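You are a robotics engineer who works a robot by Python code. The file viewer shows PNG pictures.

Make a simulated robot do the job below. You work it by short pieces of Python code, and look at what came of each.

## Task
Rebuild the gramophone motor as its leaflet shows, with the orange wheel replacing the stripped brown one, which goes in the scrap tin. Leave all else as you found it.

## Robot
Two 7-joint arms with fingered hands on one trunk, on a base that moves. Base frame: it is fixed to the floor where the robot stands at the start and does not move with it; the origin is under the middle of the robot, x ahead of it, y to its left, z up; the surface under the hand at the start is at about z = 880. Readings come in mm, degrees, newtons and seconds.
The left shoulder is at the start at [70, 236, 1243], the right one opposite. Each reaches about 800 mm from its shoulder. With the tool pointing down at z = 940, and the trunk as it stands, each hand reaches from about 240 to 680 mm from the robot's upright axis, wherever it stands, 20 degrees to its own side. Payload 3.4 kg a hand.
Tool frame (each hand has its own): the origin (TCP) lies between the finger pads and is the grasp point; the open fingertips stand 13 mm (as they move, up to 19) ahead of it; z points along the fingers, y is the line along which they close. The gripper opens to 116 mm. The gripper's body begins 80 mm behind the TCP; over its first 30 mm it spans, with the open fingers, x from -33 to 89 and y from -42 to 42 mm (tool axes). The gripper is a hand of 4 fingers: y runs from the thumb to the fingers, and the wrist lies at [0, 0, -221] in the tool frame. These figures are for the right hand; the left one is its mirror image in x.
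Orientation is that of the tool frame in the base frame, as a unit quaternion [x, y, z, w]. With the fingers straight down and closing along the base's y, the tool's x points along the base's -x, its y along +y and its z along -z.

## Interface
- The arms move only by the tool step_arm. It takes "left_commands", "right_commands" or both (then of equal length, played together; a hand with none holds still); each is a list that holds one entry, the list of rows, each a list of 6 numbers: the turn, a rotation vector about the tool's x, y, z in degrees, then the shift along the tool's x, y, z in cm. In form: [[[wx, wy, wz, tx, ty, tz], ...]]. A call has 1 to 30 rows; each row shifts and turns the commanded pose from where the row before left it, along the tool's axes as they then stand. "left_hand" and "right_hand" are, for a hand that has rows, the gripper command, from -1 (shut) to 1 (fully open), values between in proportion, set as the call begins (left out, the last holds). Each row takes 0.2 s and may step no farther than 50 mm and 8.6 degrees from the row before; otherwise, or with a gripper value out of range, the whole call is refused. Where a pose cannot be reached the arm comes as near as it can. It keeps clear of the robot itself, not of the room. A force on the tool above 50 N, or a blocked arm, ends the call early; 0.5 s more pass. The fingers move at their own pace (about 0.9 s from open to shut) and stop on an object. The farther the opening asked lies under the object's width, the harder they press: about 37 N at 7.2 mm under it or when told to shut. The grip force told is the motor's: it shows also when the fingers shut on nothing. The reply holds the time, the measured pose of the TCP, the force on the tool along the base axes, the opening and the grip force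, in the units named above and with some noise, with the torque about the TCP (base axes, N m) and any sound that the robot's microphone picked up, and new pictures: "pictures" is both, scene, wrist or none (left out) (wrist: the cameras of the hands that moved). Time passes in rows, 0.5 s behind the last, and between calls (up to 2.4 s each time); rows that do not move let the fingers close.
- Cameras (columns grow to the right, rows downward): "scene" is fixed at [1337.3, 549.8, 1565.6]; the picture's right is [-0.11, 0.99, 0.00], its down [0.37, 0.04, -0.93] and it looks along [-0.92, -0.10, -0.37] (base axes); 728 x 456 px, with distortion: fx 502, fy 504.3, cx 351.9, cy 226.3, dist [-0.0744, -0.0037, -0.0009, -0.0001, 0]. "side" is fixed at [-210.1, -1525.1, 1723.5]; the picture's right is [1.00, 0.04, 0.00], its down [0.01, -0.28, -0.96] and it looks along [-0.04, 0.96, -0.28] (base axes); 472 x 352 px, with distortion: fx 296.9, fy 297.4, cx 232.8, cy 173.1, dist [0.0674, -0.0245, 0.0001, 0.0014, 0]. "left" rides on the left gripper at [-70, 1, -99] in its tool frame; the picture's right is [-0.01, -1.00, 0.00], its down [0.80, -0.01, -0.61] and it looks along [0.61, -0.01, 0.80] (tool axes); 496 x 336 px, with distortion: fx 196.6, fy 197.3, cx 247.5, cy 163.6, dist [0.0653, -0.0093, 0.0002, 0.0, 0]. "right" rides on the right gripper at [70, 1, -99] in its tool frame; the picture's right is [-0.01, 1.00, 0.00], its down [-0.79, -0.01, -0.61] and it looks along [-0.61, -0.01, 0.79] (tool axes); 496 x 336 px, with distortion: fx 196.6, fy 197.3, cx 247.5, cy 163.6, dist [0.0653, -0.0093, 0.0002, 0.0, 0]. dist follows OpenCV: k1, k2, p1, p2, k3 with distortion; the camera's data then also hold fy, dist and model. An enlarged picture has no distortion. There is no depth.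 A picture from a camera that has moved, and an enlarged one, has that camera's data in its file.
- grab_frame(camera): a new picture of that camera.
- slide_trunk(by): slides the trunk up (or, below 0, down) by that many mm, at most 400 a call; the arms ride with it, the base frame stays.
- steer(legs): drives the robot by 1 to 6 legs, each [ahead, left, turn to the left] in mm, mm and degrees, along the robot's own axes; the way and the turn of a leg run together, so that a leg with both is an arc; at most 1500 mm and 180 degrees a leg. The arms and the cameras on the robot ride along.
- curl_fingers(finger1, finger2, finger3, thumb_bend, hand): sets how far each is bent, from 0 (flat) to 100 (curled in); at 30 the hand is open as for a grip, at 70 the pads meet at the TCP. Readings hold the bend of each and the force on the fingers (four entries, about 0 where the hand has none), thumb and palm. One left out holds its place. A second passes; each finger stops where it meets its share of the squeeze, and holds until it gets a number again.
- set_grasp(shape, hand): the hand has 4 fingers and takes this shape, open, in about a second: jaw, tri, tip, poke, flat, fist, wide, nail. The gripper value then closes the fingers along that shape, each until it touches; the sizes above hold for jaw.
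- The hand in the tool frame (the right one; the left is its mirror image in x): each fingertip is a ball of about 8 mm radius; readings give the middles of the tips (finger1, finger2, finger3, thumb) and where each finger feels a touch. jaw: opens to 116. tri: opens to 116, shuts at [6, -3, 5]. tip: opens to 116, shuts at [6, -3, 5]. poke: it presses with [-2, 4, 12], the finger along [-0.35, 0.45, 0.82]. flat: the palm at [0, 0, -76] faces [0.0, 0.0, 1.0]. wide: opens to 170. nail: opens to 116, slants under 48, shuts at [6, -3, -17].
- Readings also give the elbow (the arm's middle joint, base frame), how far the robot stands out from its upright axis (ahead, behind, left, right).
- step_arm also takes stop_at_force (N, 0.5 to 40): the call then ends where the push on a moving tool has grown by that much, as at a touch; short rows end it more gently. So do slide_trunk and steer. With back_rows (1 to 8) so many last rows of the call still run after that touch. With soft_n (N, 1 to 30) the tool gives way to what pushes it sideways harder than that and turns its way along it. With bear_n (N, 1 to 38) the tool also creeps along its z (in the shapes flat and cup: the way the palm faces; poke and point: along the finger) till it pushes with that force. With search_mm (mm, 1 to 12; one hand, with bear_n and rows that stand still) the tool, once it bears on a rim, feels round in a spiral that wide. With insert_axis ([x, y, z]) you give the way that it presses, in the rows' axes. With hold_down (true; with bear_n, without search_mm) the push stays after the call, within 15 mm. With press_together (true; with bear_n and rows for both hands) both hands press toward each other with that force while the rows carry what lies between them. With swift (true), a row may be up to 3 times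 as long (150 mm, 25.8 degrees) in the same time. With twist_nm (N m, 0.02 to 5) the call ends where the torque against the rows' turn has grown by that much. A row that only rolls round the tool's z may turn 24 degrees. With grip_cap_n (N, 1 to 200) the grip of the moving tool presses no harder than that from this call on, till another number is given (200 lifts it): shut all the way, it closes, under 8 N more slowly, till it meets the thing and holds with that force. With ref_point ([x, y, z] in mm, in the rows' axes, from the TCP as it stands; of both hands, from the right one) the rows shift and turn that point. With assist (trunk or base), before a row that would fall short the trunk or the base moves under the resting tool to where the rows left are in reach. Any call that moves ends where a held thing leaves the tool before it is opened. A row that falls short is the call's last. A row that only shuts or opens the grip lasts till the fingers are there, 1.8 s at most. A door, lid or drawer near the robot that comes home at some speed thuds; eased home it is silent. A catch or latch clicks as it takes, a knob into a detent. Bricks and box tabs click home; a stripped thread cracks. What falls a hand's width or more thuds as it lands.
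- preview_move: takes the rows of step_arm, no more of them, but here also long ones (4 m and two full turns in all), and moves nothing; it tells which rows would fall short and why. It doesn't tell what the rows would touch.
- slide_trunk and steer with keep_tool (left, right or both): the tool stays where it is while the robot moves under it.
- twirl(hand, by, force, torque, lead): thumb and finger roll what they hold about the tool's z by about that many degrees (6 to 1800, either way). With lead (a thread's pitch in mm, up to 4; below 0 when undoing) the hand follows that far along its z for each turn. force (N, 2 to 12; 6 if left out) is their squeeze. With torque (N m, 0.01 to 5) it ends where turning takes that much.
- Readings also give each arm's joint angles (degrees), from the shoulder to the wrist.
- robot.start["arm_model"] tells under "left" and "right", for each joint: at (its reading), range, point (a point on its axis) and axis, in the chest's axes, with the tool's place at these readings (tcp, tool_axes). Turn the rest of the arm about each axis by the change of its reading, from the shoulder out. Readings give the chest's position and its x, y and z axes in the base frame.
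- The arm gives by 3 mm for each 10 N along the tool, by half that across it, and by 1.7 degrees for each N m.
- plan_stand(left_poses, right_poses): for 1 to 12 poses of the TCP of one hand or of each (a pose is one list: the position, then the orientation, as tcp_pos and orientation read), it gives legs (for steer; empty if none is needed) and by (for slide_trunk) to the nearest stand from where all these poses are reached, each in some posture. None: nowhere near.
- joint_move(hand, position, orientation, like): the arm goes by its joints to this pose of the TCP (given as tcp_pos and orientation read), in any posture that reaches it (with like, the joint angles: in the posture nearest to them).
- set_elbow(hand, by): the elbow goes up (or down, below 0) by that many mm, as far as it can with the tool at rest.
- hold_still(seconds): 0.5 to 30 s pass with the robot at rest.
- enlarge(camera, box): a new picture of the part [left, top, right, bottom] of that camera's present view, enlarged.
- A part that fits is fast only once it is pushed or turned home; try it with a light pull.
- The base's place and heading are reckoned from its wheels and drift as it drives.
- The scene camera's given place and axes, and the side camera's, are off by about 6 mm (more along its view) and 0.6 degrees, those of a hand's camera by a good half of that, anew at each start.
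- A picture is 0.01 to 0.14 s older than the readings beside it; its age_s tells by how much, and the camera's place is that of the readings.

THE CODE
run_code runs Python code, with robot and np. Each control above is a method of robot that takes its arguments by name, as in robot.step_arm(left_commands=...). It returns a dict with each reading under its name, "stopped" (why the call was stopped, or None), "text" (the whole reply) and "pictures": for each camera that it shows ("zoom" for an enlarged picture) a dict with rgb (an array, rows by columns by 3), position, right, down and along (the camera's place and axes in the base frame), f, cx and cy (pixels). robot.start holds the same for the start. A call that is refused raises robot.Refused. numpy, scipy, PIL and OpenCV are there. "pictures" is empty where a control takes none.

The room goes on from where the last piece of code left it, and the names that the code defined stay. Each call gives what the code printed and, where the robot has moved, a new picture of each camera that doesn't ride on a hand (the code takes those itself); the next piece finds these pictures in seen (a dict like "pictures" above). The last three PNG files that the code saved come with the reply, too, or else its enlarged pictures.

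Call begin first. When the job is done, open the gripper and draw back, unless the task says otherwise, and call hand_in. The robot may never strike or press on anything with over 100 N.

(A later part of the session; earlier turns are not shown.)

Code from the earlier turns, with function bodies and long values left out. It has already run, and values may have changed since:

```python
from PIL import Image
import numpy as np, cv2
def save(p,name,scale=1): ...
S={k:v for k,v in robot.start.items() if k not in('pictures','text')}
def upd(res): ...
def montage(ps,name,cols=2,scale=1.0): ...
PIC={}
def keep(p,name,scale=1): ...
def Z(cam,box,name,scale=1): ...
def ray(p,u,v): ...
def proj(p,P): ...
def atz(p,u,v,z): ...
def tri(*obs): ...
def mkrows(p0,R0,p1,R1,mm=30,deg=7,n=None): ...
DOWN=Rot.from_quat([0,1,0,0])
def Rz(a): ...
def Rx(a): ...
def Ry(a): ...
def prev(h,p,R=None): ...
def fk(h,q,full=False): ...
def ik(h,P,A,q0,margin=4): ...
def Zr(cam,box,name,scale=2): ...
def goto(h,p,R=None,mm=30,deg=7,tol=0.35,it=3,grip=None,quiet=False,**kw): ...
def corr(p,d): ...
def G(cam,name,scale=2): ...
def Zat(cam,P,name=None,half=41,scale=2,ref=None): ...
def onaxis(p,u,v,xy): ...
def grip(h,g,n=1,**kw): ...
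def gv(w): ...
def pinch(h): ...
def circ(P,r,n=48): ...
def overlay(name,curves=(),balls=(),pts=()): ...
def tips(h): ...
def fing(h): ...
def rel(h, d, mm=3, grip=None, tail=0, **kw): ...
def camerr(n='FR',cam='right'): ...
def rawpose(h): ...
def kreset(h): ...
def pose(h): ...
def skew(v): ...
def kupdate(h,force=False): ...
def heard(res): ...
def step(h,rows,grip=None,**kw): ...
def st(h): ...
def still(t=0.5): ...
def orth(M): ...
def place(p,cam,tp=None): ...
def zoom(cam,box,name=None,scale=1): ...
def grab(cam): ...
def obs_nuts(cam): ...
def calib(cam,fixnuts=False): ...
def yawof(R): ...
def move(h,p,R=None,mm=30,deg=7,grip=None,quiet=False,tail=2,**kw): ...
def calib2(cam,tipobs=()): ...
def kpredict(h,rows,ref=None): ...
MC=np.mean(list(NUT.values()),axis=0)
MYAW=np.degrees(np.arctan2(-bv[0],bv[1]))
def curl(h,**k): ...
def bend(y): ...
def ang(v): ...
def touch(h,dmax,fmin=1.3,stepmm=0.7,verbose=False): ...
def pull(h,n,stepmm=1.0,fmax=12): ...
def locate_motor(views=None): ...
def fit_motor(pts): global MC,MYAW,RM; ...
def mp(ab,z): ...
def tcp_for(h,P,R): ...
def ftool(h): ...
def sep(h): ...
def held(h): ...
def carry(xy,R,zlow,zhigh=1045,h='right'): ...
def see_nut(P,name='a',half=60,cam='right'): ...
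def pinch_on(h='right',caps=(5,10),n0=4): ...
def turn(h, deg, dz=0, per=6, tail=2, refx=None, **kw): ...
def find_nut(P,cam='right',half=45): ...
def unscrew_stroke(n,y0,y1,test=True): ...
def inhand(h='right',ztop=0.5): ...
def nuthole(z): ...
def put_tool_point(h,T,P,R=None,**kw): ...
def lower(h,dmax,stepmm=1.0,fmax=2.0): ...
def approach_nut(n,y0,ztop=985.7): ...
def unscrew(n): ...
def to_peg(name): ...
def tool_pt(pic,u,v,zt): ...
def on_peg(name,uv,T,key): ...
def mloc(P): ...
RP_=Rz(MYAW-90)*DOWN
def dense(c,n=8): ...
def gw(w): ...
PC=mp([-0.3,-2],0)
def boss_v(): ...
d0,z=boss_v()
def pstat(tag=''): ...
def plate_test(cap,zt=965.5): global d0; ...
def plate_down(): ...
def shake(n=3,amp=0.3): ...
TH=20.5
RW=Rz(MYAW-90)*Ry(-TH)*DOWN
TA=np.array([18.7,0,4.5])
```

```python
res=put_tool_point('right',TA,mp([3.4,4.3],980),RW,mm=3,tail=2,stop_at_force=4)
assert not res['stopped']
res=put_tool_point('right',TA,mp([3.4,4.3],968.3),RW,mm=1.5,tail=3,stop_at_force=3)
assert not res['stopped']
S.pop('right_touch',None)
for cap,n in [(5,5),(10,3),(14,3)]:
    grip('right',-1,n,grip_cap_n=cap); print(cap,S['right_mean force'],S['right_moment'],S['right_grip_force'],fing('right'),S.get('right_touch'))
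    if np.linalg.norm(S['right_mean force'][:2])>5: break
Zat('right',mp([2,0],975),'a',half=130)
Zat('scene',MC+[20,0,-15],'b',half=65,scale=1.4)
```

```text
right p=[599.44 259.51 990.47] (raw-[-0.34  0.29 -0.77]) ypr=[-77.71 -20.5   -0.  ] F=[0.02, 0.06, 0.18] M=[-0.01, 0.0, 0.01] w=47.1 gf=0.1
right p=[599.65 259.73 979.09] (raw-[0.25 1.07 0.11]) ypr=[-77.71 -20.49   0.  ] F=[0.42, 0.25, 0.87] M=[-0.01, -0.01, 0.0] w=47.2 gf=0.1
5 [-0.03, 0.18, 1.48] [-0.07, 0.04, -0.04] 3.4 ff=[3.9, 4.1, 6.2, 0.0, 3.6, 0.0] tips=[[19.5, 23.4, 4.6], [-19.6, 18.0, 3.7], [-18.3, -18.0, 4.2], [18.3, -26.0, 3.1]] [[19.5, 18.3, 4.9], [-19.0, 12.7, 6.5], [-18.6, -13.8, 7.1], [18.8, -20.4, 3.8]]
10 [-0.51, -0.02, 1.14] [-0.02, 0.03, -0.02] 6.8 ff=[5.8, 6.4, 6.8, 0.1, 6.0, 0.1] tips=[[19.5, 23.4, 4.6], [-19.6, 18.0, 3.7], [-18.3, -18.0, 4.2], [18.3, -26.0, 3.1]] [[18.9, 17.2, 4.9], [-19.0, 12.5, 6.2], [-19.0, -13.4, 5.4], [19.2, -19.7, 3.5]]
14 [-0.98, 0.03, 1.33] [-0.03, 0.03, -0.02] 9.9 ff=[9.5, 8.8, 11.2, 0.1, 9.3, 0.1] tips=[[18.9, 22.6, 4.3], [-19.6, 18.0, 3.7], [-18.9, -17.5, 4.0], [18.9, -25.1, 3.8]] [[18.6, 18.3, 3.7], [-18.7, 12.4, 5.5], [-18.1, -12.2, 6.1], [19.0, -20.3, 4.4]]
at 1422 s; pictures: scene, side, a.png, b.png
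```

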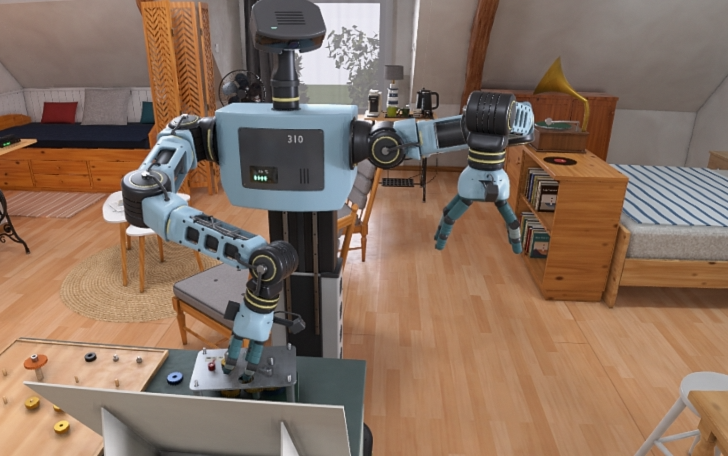

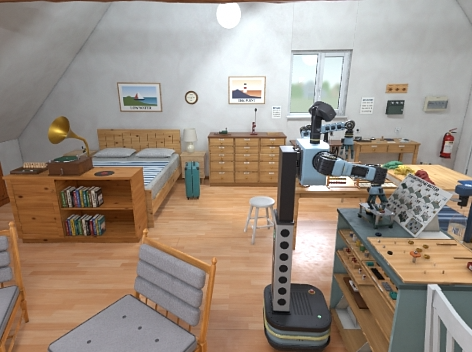

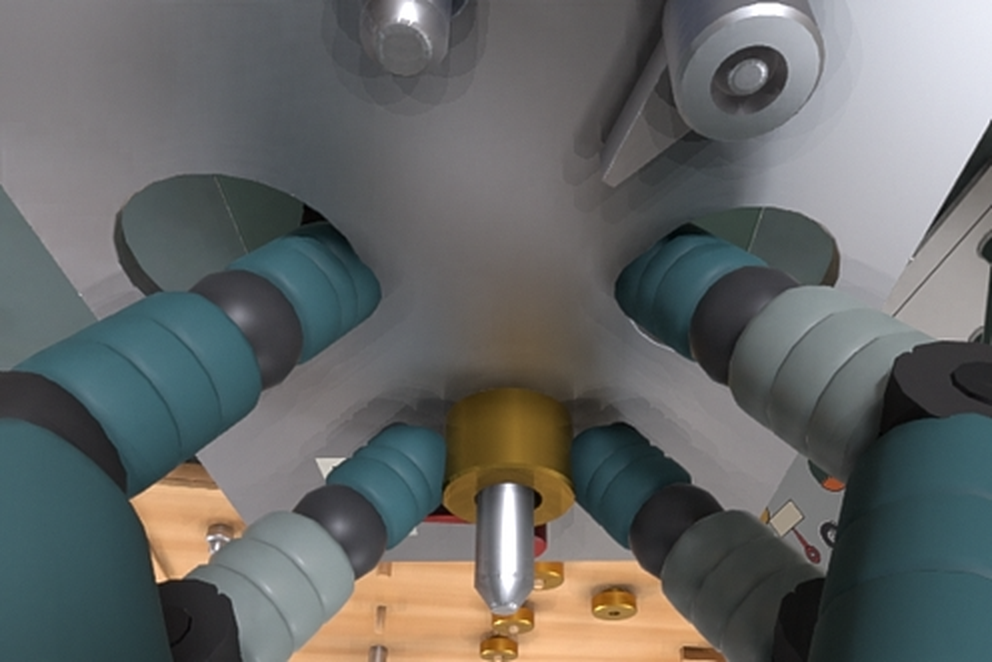

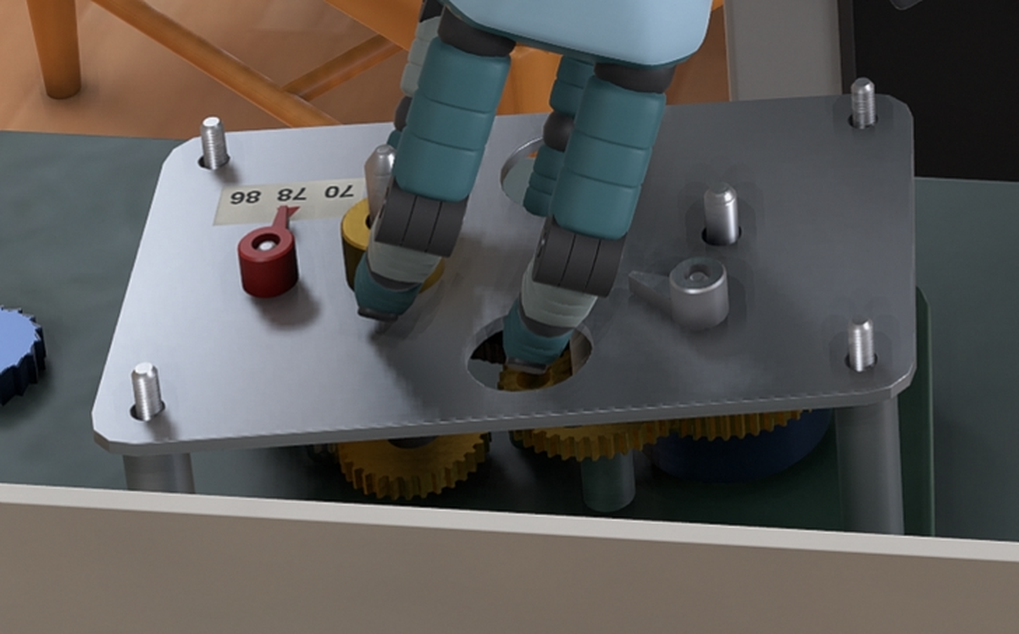

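```python
import inspect
h='right'
print(st(h),fing(h))
grip(h,-1,3,grip_cap_n=20); print(st(h),fing(h))
pull(h,6,1.0,fmax=8)
print(st(h),fing(h))
G('right','a',2)
Zat('scene',np.array([MC[0]+20,MC[1],965]),'b',half=65,scale=1.4)
```

```text
right p=[599.65 259.73 979.09] (raw-[0.45 1.27 0.11]) ypr=[-77.71 -20.49   0.  ] F=[-0.98, 0.03, 1.33] M=[-0.03, 0.03, -0.02] w=30.3 gf=9.9 ff=[9.5, 8.8, 11.2, 0.1, 9.3, 0.1] tips=[[18.9, 22.6, 4.3], [-19.6, 18.0, 3.7], [-18.9, -17.5, 4.0], [18.9, -25.1, 3.8]]
right p=[599.65 259.73 979.09] (raw-[0.45 1.27 0.01]) ypr=[-77.71 -20.49   0.  ] F=[-0.78, -0.11, 0.61] M=[0.0, -0.05, -0.01] w=30.3 gf=13.8 ff=[12.5, 12.0, 14.1, 0.0, 12.3, 0.0] tips=[[18.9, 22.6, 4.3], [-19.0, 17.9, 4.1], [-18.9, -17.5, 4.0], [18.9, -25.1, 3.8]]
980.2 979.7 [-0.81, 0.09, -3.1] 29.8 20.0
981.4 981.7 [-0.55, 1.78, -3.56] 29.7 20.0
982.6 982.9 [-0.9, 1.12, -3.64] 29.7 20.1
983.7 983.5 [-1.88, 1.31, -3.32] 29.7 20.1
984.9 984.8 [-1.72, 1.65, -3.48] 29.7 20.1
985.9 985.3 [-2.02, 1.03, -3.58] 29.7 20.4
right p=[600.14 259.73 985.92] (raw-[ 1.06 -0.13 -0.62]) ypr=[-77.72 -20.49   0.01] F=[-2.02, 1.03, -3.58] M=[0.0, 0.03, -0.02] w=29.7 gf=20.4 ff=[17.5, 17.1, 17.6, 0.0, 18.6, 0.0] tips=[[18.9, 22.6, 4.3], [-19.0, 17.9, 4.1], [-18.9, -17.5, 4.0], [18.9, -25.1, 3.8]]
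at 1429 s; pictures: scene, side, a.png, b.png
```

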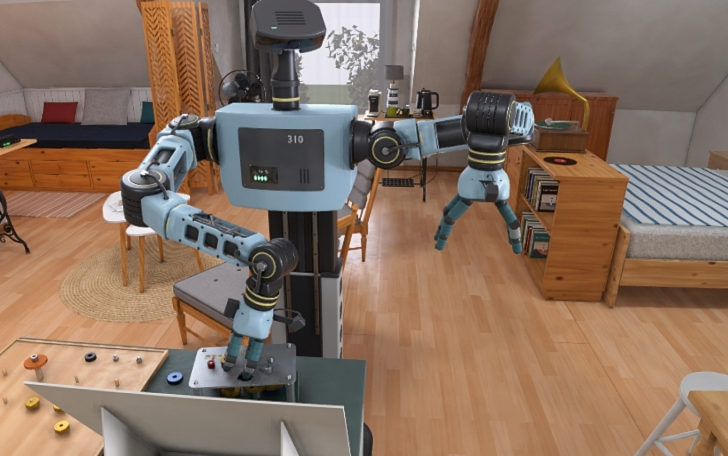

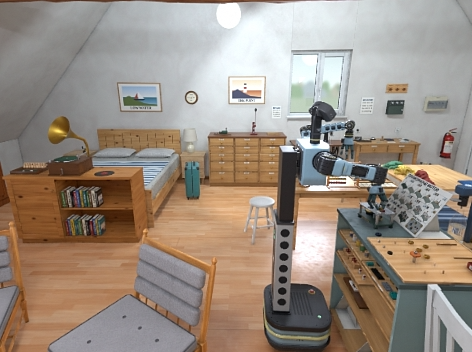

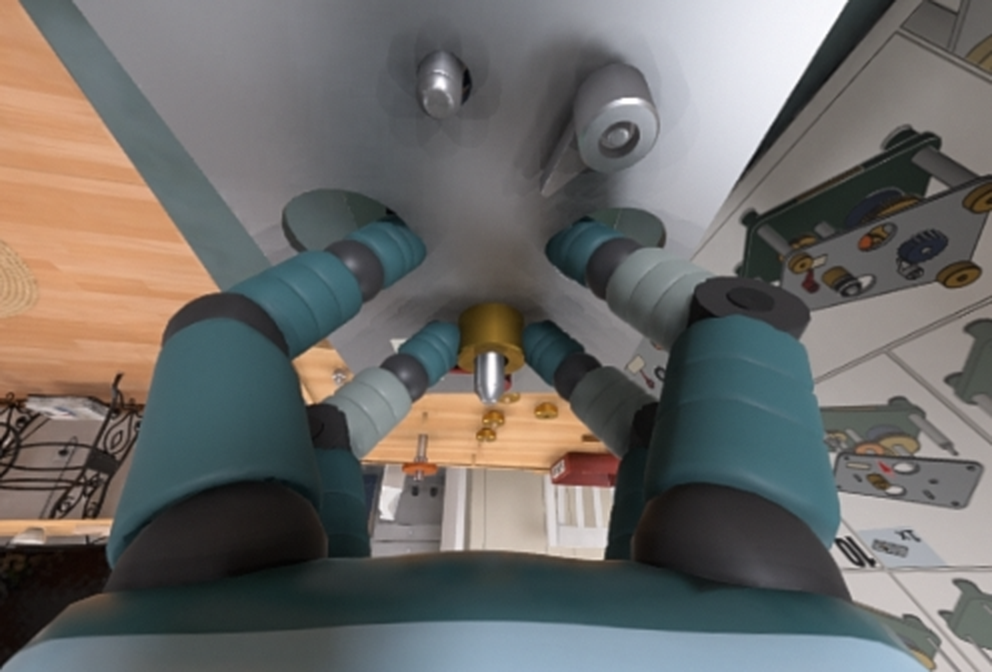

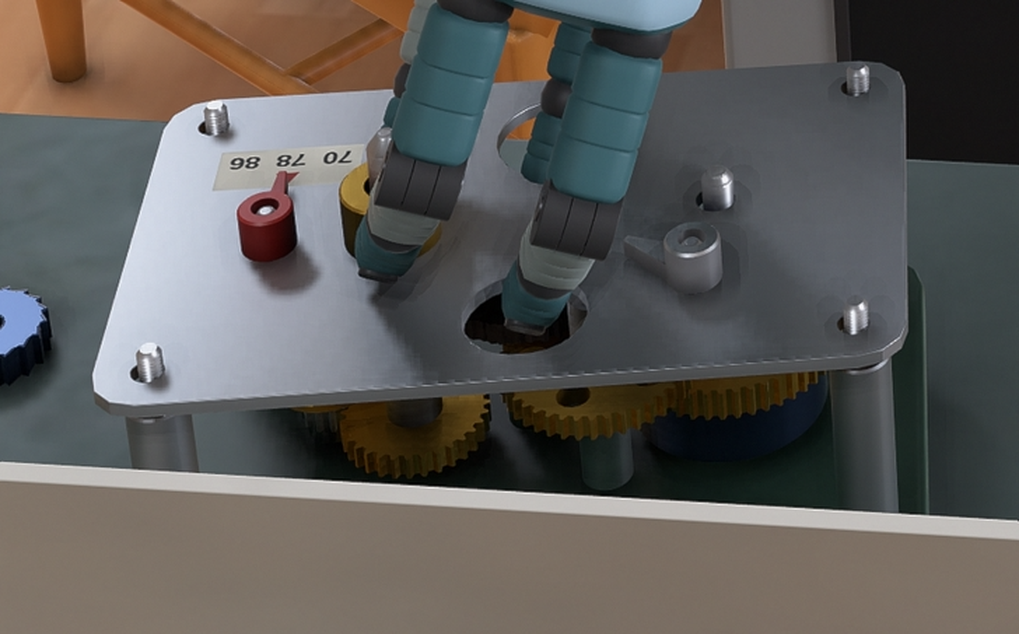

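```python
PLATE0=(np.array([599.65,259.73,979.09]),RW)
rel(h,[-0.5,0.6,0],tail=3);print(st(h))
p0=G('right','pl0',2)
for i in range(4):
    R=pose(h)[1]
    up=[0,0,0,*map(float,R.inv().apply([0,0,0.3]))];dn=[0,0,0,*map(float,R.inv().apply([0,0,-0.3]))]
    step(h,[dn,up,dn,up,[0]*6,[0]*6])
still(4);print(st(h),fing(h))
p1=G('right','pl1',2)
import cv2
a=np.abs(p0['rgb'].astype(int)-p1['rgb'].astype(int)).sum(2).clip(0,255).astype(np.uint8)
Image.fromarray(a).resize((992,672)).save('d.png')
```

```text
right p=[599.69 260.51 986.03] (raw-[ 0.11  0.99 -0.23]) ypr=[-77.72 -20.49   0.01] F=[-1.63, -0.34, -3.14] M=[-0.04, -0.01, 0.0] w=29.8 gf=19.5
right p=[599.58 260.33 985.99] (raw-[-0.28 -0.83 -1.19]) ypr=[-77.72 -20.49   0.01] F=[-0.37, 3.28, -3.8] M=[-0.04, -0.01, -0.03] w=29.8 gf=19.4 ff=[19.6, 17.7, 18.5, 0.1, 18.1, 0.0] tips=[[18.9, 22.6, 4.3], [-19.0, 17.9, 4.1], [-19.1, -16.3, 3.6], [18.6, -25.2, 4.3]]
at 1439 s; pictures: scene, side, pl0.png, pl1.png, d.png
```

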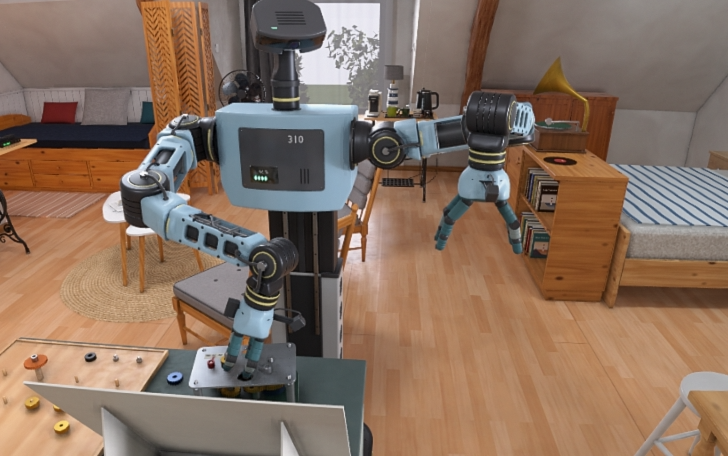

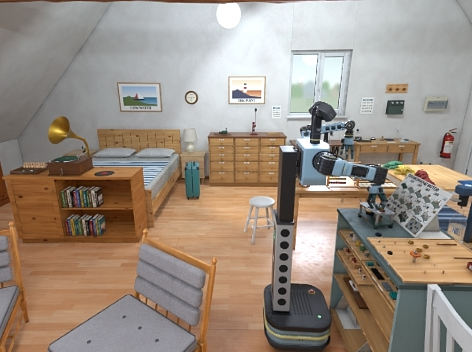

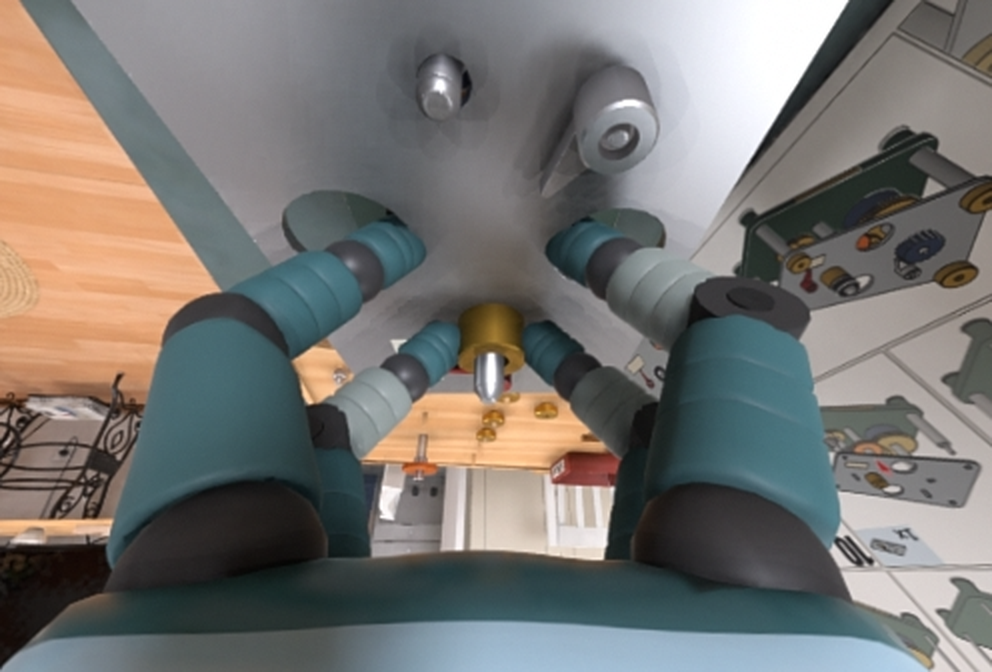

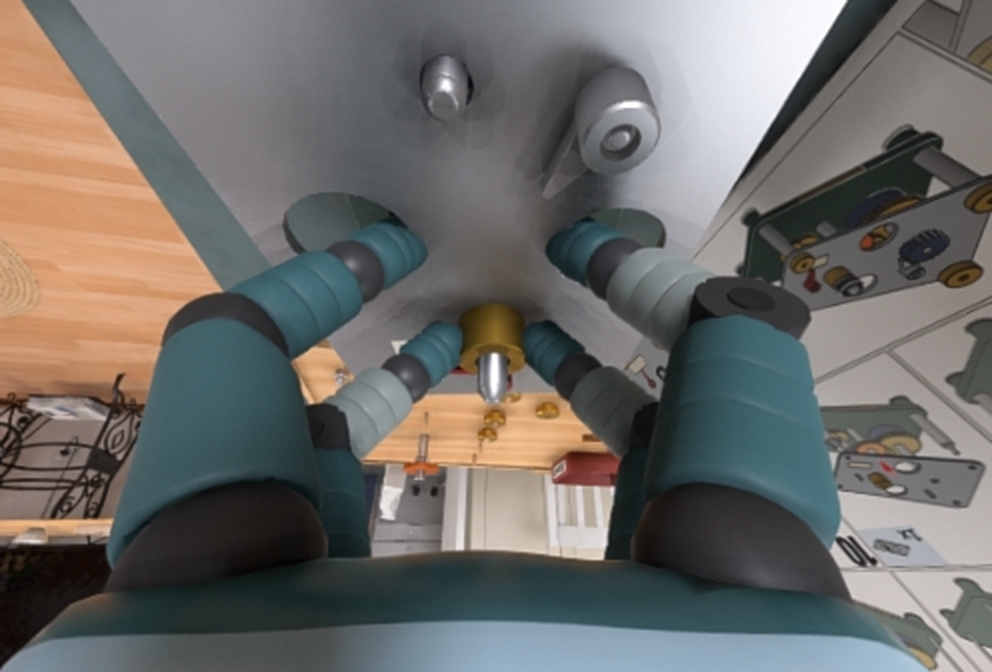

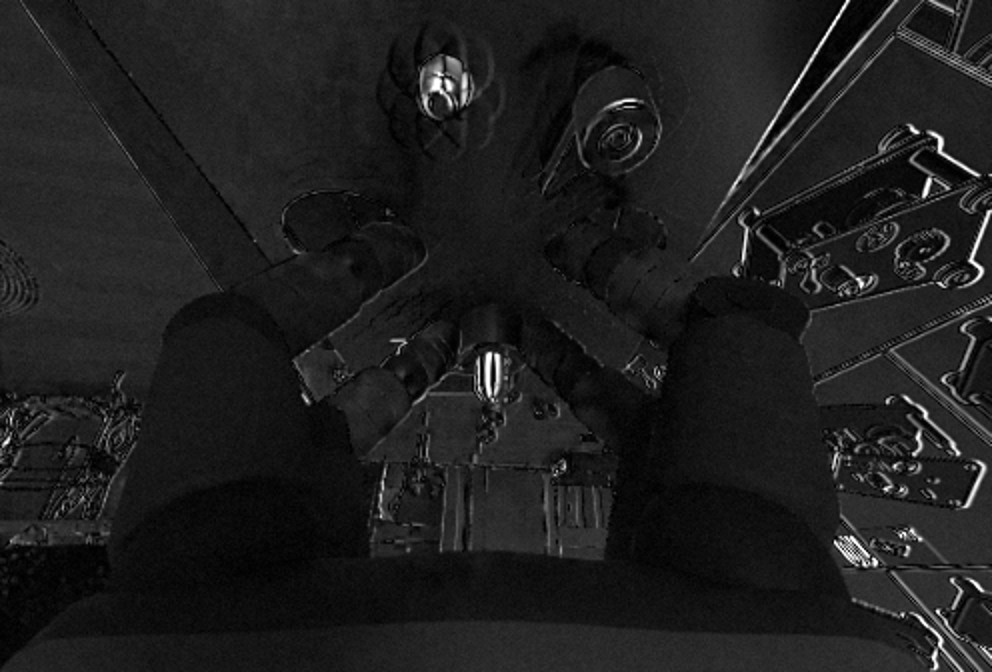

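```python
def mf(h='right'): return np.array(S.get(h+'_mean force',S[h+'_contact_force']))
def lift_null(h,dz,stepmm=2.0,gain=0.15,w=2.8,fmax=5,sign=1):
    z0=pose(h)[0][2]
    while abs(pose(h)[0][2]-z0)<dz-0.3:
        f=mf(h);d=np.clip(f[:2]*gain,-0.5,0.5)*(np.abs(f[:2])>0.6)
        res=rel(h,[d[0],d[1],sign*stepmm],mm=1.2,tail=3);f=mf(h)
        print(pose(h)[0].round(1),f,S[h+'_moment'],S[h+'_grip_width'],S[h+'_finger forces'])
        if res['stopped'] or abs(f[2]+w)>fmax: print('STOP',res['stopped']); return False
    return True
rel(h,[0,0.6,0],tail=3);print(st(h))
lift_null(h,10)
G('right','pl1',2)
Zat('scene',np.array([MC[0]+20,MC[1],965]),'b',half=65,scale=1.4)
```

```text
right p=[599.63 260.83 985.89] (raw-[ 0.27 -0.43 -0.49]) ypr=[-77.72 -20.49   0.01] F=[-0.58, 1.29, -2.89] M=[-0.02, 0.0, 0.03] w=30.0 gf=19.8
[599.6 261.  987.9] [-0.07  0.97 -2.89] [0.0, 0.0, 0.03] 29.8 [19.9, 17.2, 17.6, 0.0, 19.3, 0.1]
[599.6 261.1 989.8] [-0.59  0.43 -3.27] [-0.05, 0.04, 0.0] 29.8 [20.0, 16.7, 17.6, 0.0, 19.6, 0.0]
[599.5 261.1 991.8] [-1.3   0.84 -3.33] [-0.02, -0.01, -0.05] 29.8 [20.0, 16.6, 17.9, 0.0, 19.6, 0.1]
[599.4 261.  993.9] [-1.64  1.01 -3.3 ] [-0.02, 0.05, 0.03] 29.5 [19.9, 16.5, 18.7, 0.1, 19.0, 0.0]
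[599.2 261.  995.8] [ 0.12  0.2  -2.58] [-0.02, 0.01, -0.02] 29.5 [20.1, 16.3, 18.2, 0.0, 18.5, 0.0]
at 1448 s; pictures: scene, side, pl1.png, b.png
```

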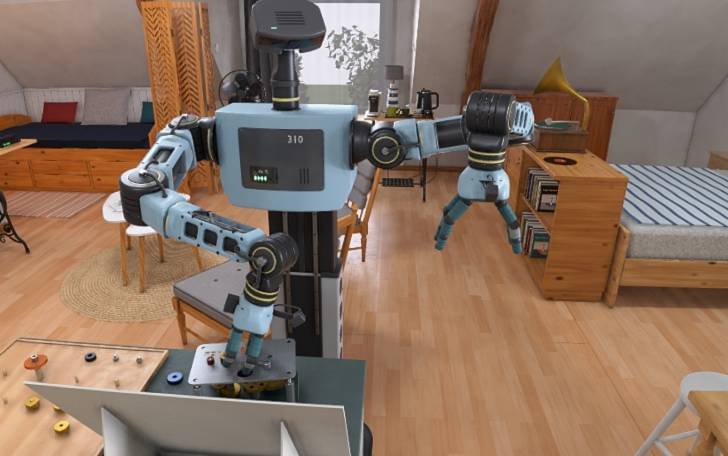

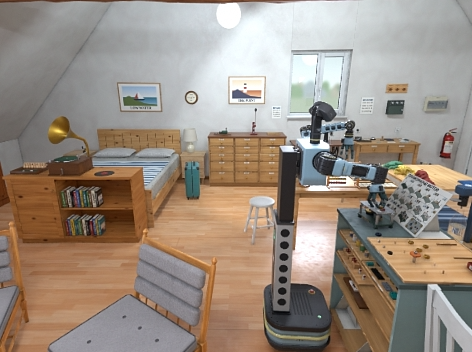

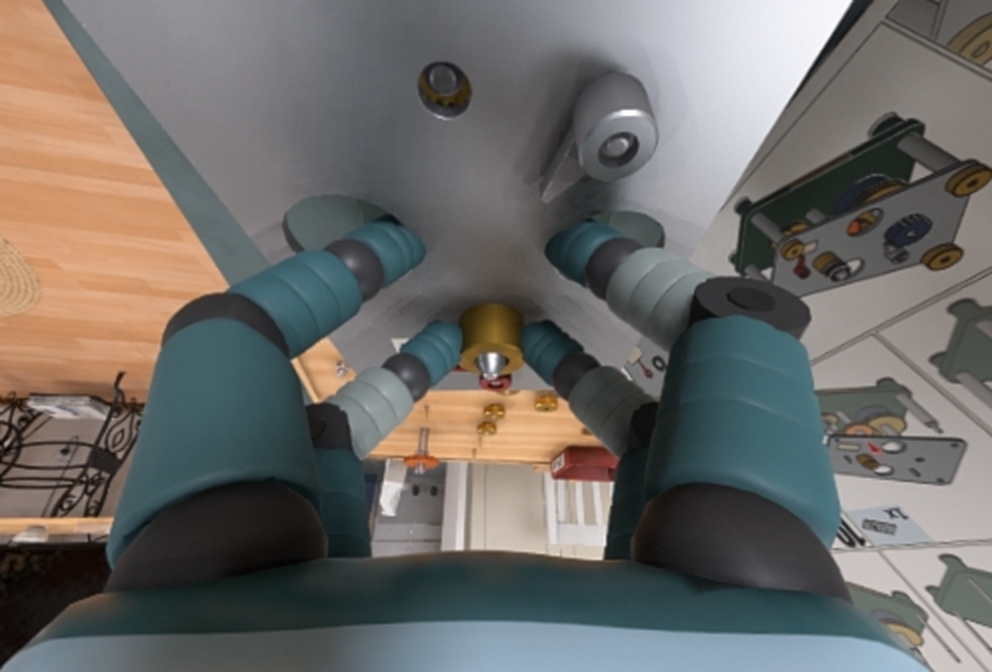

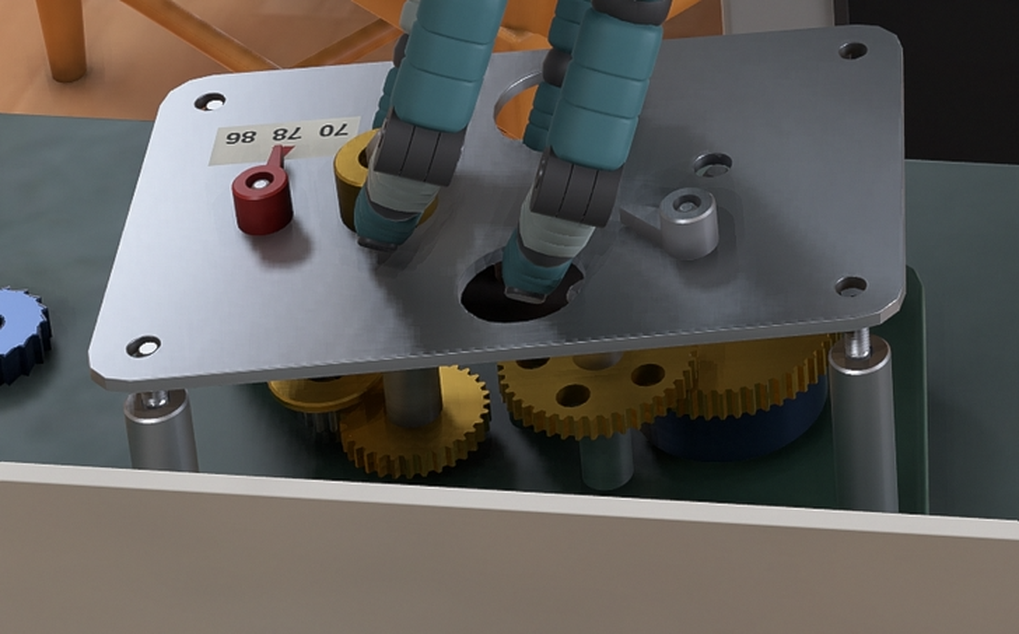

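```python
def zz(): return zoom('right',[190,10,370,132])['rgb']
def flow(a,b,pts,win=41):
    ga=cv2.cvtColor(a,cv2.COLOR_RGB2GRAY);gb=cv2.cvtColor(b,cv2.COLOR_RGB2GRAY)
    P=np.float32(pts).reshape(-1,1,2)
    Q,s,e=cv2.calcOpticalFlowPyrLK(ga,gb,P,None,winSize=(win,win),maxLevel=3)
    return (Q-P).reshape(-1,2)
FP=[(308,72),(222,45),(245,160),(155,102),(318,110)]
a=grab('right')['rgb']
for i in range(3):
    still(4);b=grab('right')['rgb'];print(flow(a,b,FP,21).round(2).tolist(),S['right_finger forces'],mf())
print('since first',flow(PIC['pl0']['rgb'],b,FP,21).round(2).tolist())
print(fing(h))
```

```text
[[-0.17000000178813934, 0.15000000596046448], [0.0, 0.12999999523162842], [-0.019999999552965164, -0.6899999976158142], [3.130000114440918, -0.550000011920929], [-0.6299999952316284, 0.029999999329447746]] [20.0, 16.3, 18.0, 0.1, 18.5, 0.0] [ 0.12  0.24 -2.99]
[[-0.4000000059604645, 0.23000000417232513], [-0.029999999329447746, 0.17000000178813934], [-0.11999999731779099, -0.7200000286102295], [3.799999952316284, -0.6299999952316284], [-0.6399999856948853, 0.23000000417232513]] [20.1, 16.9, 18.5, 0.1, 18.7, 0.0] [ 0.03  0.46 -2.97]
[[-0.3499999940395355, 0.25], [-0.03999999910593033, 0.18000000715255737], [-0.10000000149011612, -0.4399999976158142], [2.2799999713897705, -0.4000000059604645], [-0.4399999976158142, 0.20000000298023224]] [20.1, 16.9, 18.6, 0.1, 18.6, 0.0] [-0.03  0.57 -2.93]
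since first [[-0.4699999988079071, 3.890000104904175], [-19.559999465942383, -7.96999979019165], [0.009999999776482582, 1.7300000190734863], [1.3200000524520874, 1.4800000190734863], [0.8799999952316284, 1.3700000047683716]]
ff=[20.1, 16.9, 18.6, 0.1, 18.6, 0.0] tips=[[18.9, 22.6, 4.3], [-18.6, 15.4, 4.6], [-19.1, -16.3, 3.6], [18.6, -24.7, 4.3]]
at 1460 s; pictures: scene, side
```

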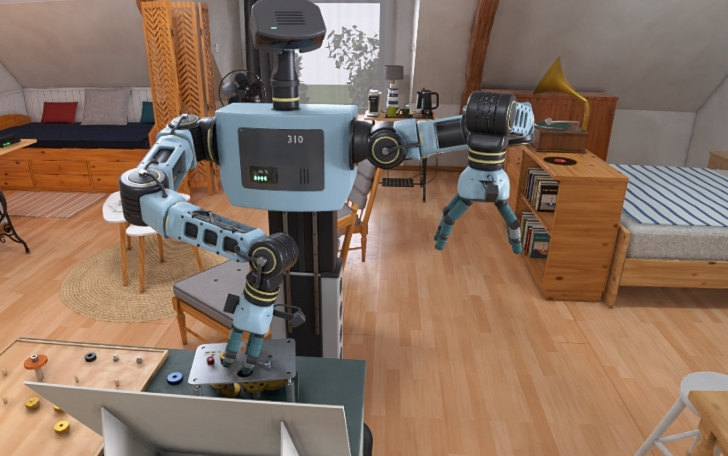

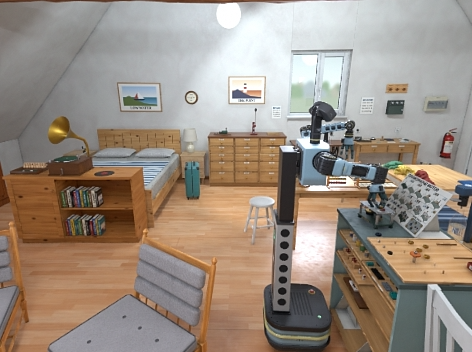

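```python
res=still(0.5);print(res['text'][:2500])
Z('right',[185,125,305,206],'a',2)
```

```text
clock: 1461.0
left_tcp_pos: [515.2, 685.0, 1217.5]
left_orientation: [-0.002, 1.0, -0.001, -0.001]
left_contact_force: [0.0, 0.2, 0.7]
left_mean force: [-0.07, -0.01, -0.12]
left_moment: [0.0, 0.05, -0.02]
left_grip_width: 115.8
left_grip_force: 0.0
left_shape: jaw
left_bend: [30.0, 30.0, 30.0, 30.0]
left_finger forces: [0.1, 0.0, 0.0, 0.0, 0.0, 0.1]
left_fingertips: [[-19.6, 66.3, 5.3], [19.7, 66.2, 5.0], [19.5, -65.9, 4.7], [-18.3, -65.3, 4.6]]
left_joint angles: [-0.6, 100.5, 17.5, 109.9, -74.1, 101.8, -66.7]
left_elbow: [228.1, 772.0, 1371.1]
right_tcp_pos: [599.7, 260.3, 994.6]
right_orientation: [0.617, 0.767, -0.112, 0.136]
right_contact_force: [-0.9, -0.7, -3.3]
right_mean force: [-0.11, 0.27, -2.14]
right_moment: [-0.01, -0.01, 0.01]
right_grip_width: 29.5
right_grip_force: 20.1
right_shape: tip
right_bend: [60.0, 64.0, 65.0, 58.0]
right_finger forces: [20.1, 16.7, 18.5, 0.0, 18.5, 0.0]
right_fingertips: [[18.9, 22.6, 4.3], [-18.6, 15.4, 4.6], [-19.1, -16.3, 3.6], [18.6, -24.7, 4.3]]
right_touch: [[19.0, 17.7, 4.3], [-19.9, 12.0, 4.9], [-20.4, -10.5, 5.2], [19.1, -20.0, 4.0]]
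right_joint angles: [79.9, 1.9, -97.5, 74.8, 72.7, -97.9, 62.3]
right_elbow: [470.8, 57.1, 1258.3]
trunk travel left (down, up): [-819.0, 121.0]
robot x, y, heading: [135.8, 267.2, 0.1]
stands out: [524.0, 263.0, 573.0, 290.0]
chest position: [136.8, 271.9, 1312.3]
chest axes: [[1.0, 0.0039, -0.0028], [-0.0039, 1.0, -0.0019], [0.0028, 0.0019, 1.0]]
at 1461 s; pictures: scene, side, a.png
```

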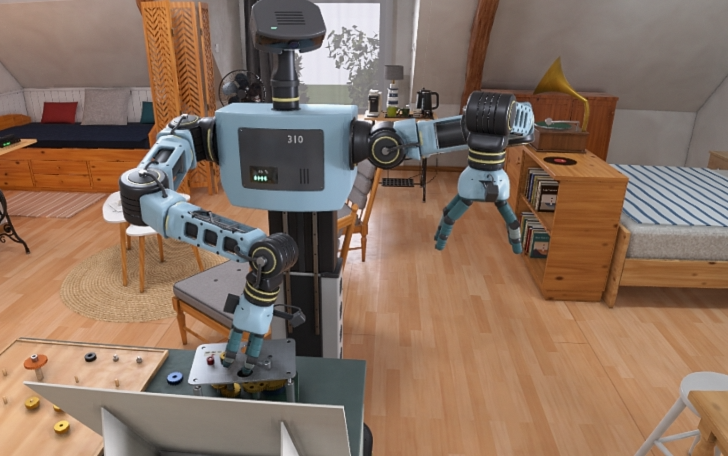

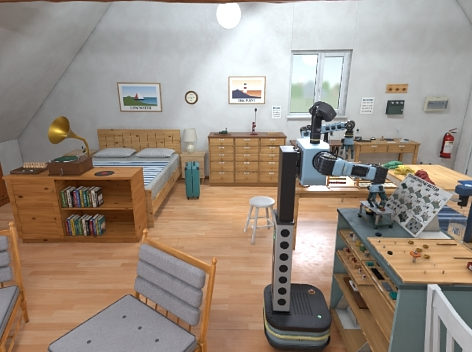

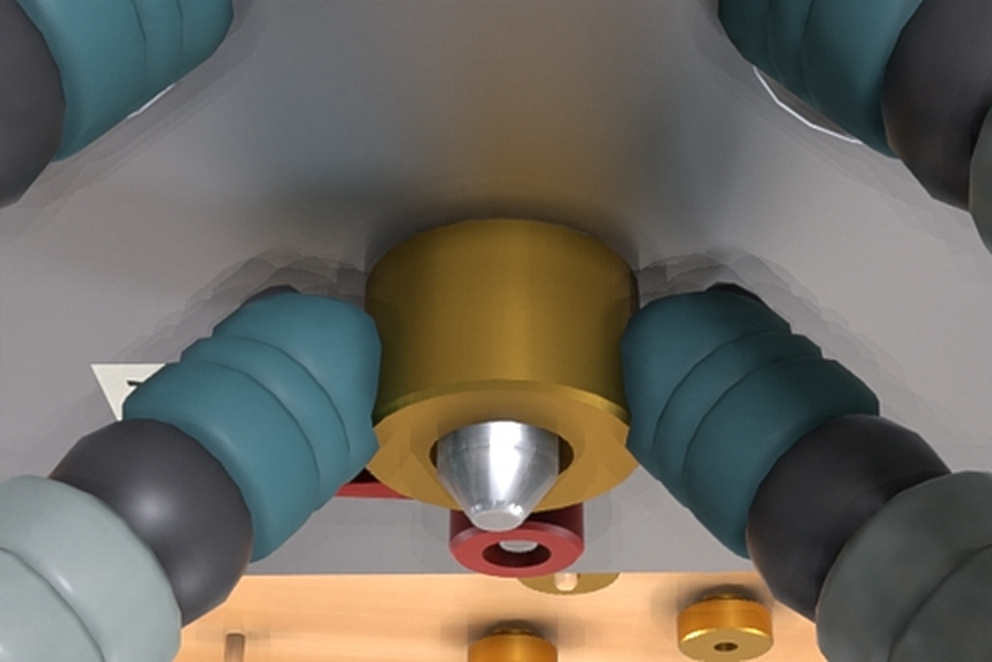

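```python
lift_null(h,27,3.0)
rel(h,[0,0,14],mm=3,tail=3);print(st(h),fing(h))
PL_UP=pose(h)
b=G('right','pl2',2)
print('since pl1',flow(PIC['pl1']['rgb'],b['rgb'],FP,21).round(2).tolist())
Zat('scene',np.array([MC[0]+20,MC[1],985]),'b',half=75,scale=1.4)
Zat('side',np.array([MC[0],MC[1],985]),'c',half=30,scale=2)
```

```text
[599.2 260.8 998.7] [-0.17 -0.03 -2.59] [-0.01, -0.03, 0.01] 29.5 [19.9, 17.0, 18.3, 0.0, 18.7, 0.0]
[ 599.3  260.8 1001.8] [-0.24  0.24 -2.8 ] [-0.01, 0.0, 0.0] 29.5 [19.9, 16.9, 18.2, 0.0, 18.8, 0.1]
[ 599.3  260.8 1005. ] [-0.09 -0.13 -2.65] [-0.02, -0.06, 0.01] 29.5 [19.9, 16.9, 18.2, 0.0, 18.8, 0.0]
[ 599.4  260.8 1008.2] [ 0.19  0.02 -2.68] [-0.02, -0.02, -0.01] 29.5 [19.8, 17.0, 18.1, 0.0, 18.7, 0.0]
[ 599.4  260.8 1011.1] [-0.44 -0.39 -2.94] [0.03, -0.02, 0.0] 29.5 [19.9, 16.9, 18.1, 0.0, 18.8, 0.0]
[ 599.3  260.7 1014.1] [-0.1  -0.04 -2.84] [-0.02, -0.03, -0.01] 29.5 [19.9, 16.8, 18.1, 0.0, 18.6, 0.0]
[ 599.4  260.8 1017.2] [ 0.02 -0.06 -2.89] [-0.04, 0.01, -0.01] 29.5 [19.9, 16.8, 18.1, 0.1, 18.7, 0.0]
[ 599.4  260.6 1020.1] [-0.05 -0.18 -2.71] [-0.04, 0.0, -0.01] 29.5 [19.7, 17.0, 18.3, 0.0, 18.6, 0.1]
[ 599.4  260.6 1023.1] [-0.2   0.08 -2.8 ] [-0.04, -0.05, 0.0] 29.5 [19.6, 17.5, 18.5, 0.0, 18.5, 0.1]
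right p=[ 599.19  260.71 1037.16] (raw-[-1.69  0.29 -0.76]) ypr=[-77.72 -20.49   0.02] F=[-0.29, 0.13, -3.0] M=[-0.01, -0.01, 0.0] w=29.5 gf=19.4 ff=[19.6, 17.4, 18.4, 0.1, 18.5, 0.0] tips=[[18.9, 22.6, 4.3], [-19.1, 17.4, 4.1], [-19.1, -16.3, 3.6], [18.6, -24.7, 4.3]]
since pl1 [[-1.0800000429153442, 0.36000001430511475], [-4.28000020980835, -3.319999933242798], [0.009999999776482582, -1.5299999713897705], [11.760000228881836, 22.1299991607666], [-2.5899999141693115, 0.9100000262260437]]
at 1475 s; pictures: scene, side, pl2.png, b.png, c.png
```

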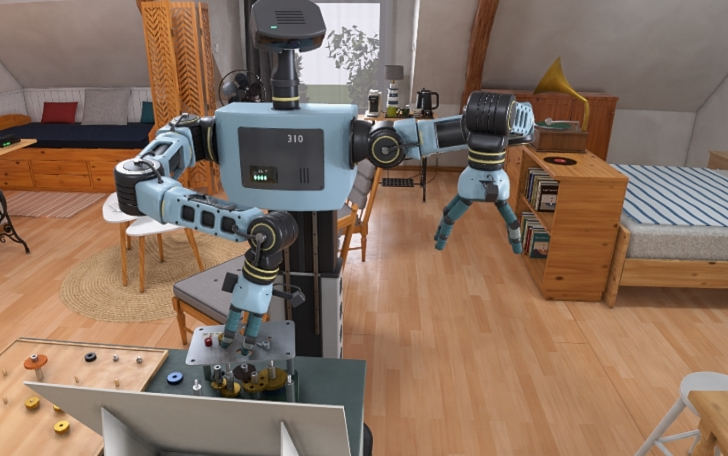

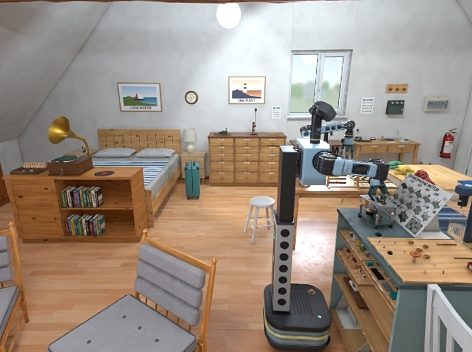

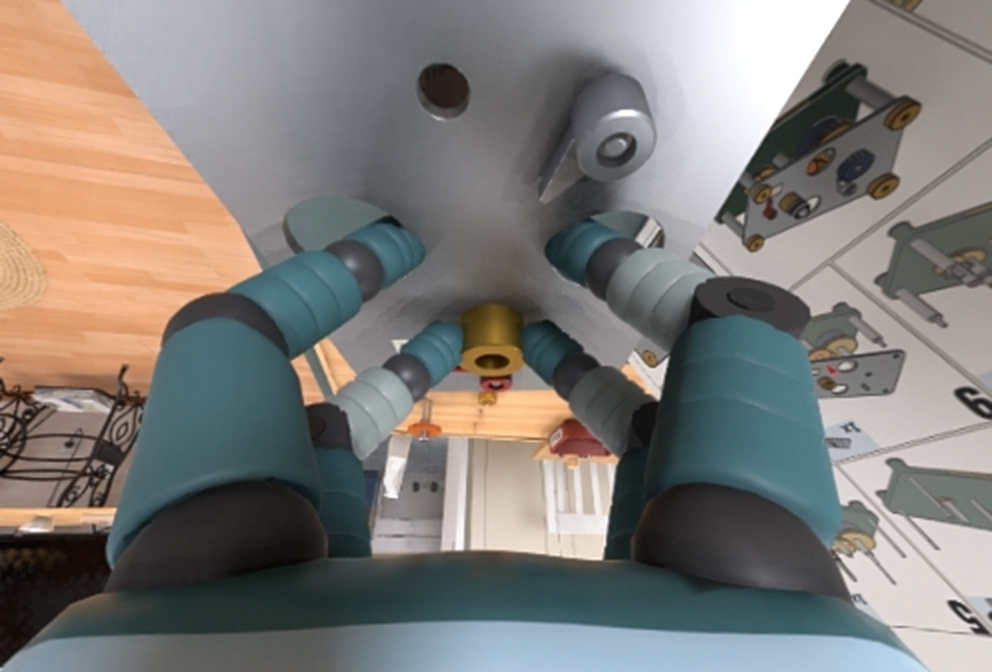

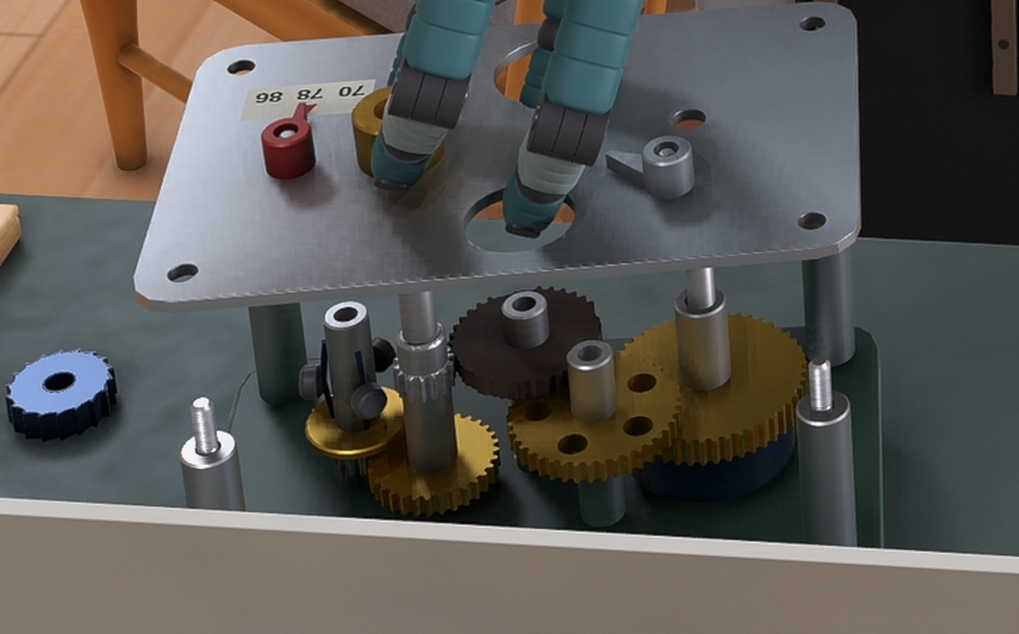

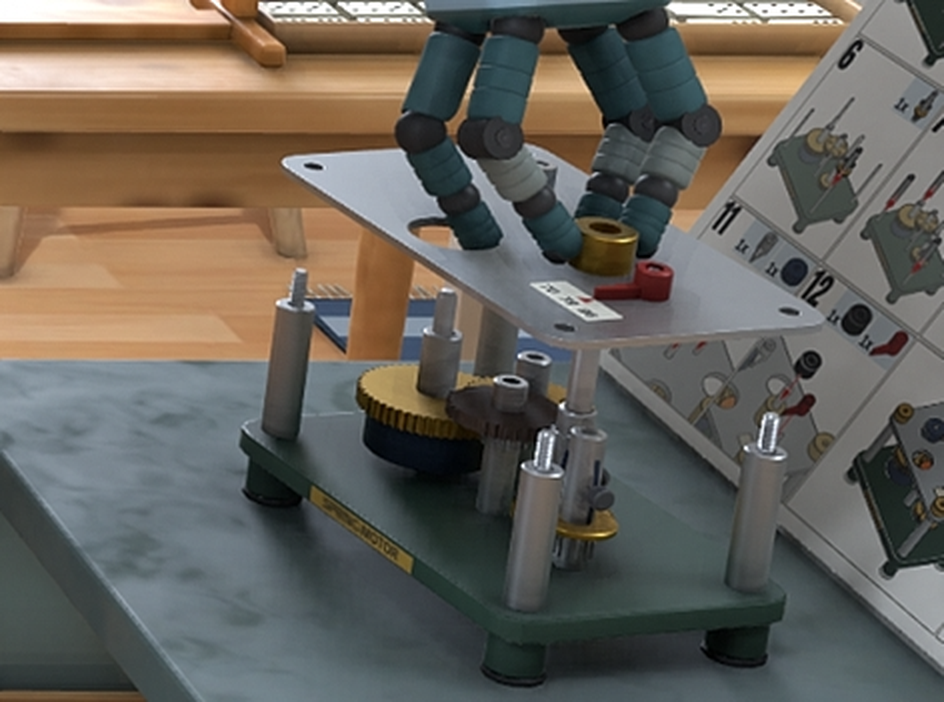

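```python
res=move(h,[632.6,-51.4,1040],RW,mm=8,tail=3); print(fing(h))
if not res['stopped']:
    res=move(h,[632.6,-51.4,942],RW,mm=6,tail=3); print(fing(h))
b=G('right','a',2)
print('since pl2',flow(PIC['pl2']['rgb'],b['rgb'],FP,21).round(2).tolist())
Zat('scene',np.array([640,-50,915]),'b',half=85,scale=1.4)
Zat('side',np.array([627,-42,925]),'c',half=36,scale=2)
```

```text
right p=[ 633.67  -50.13 1039.23] (raw-[ 0.63  0.33 -0.63]) ypr=[-77.67 -20.5   -0.  ] F=[0.04, -0.09, -2.91] M=[-0.01, 0.01, 0.0] w=29.5 gf=20.0
ff=[19.6, 16.9, 17.5, 0.0, 18.5, 0.0] tips=[[18.9, 22.6, 4.3], [-18.7, 15.7, 5.0], [-19.1, -16.3, 3.6], [18.6, -24.7, 4.3]]
right p=[633.18 -51.38 941.34] (raw-[ 0.52 -0.22 -1.54]) ypr=[-77.71 -20.49   0.03] F=[-0.32, 0.05, -3.17] M=[-0.01, 0.01, 0.01] w=29.8 gf=19.8
ff=[19.4, 17.2, 17.7, 0.1, 18.5, 0.1] tips=[[18.9, 22.6, 4.3], [-18.7, 15.7, 5.0], [-19.1, -16.3, 3.6], [18.6, -24.7, 4.3]]
since pl2 [[-0.30000001192092896, 0.6399999856948853], [-38.7599983215332, -56.209999084472656], [-0.2800000011920929, 0.9200000166893005], [25.559999465942383, -4.449999809265137], [1.3200000524520874, 1.4199999570846558]]
at 1488 s; pictures: scene, side, a.png, b.png, c.png
```

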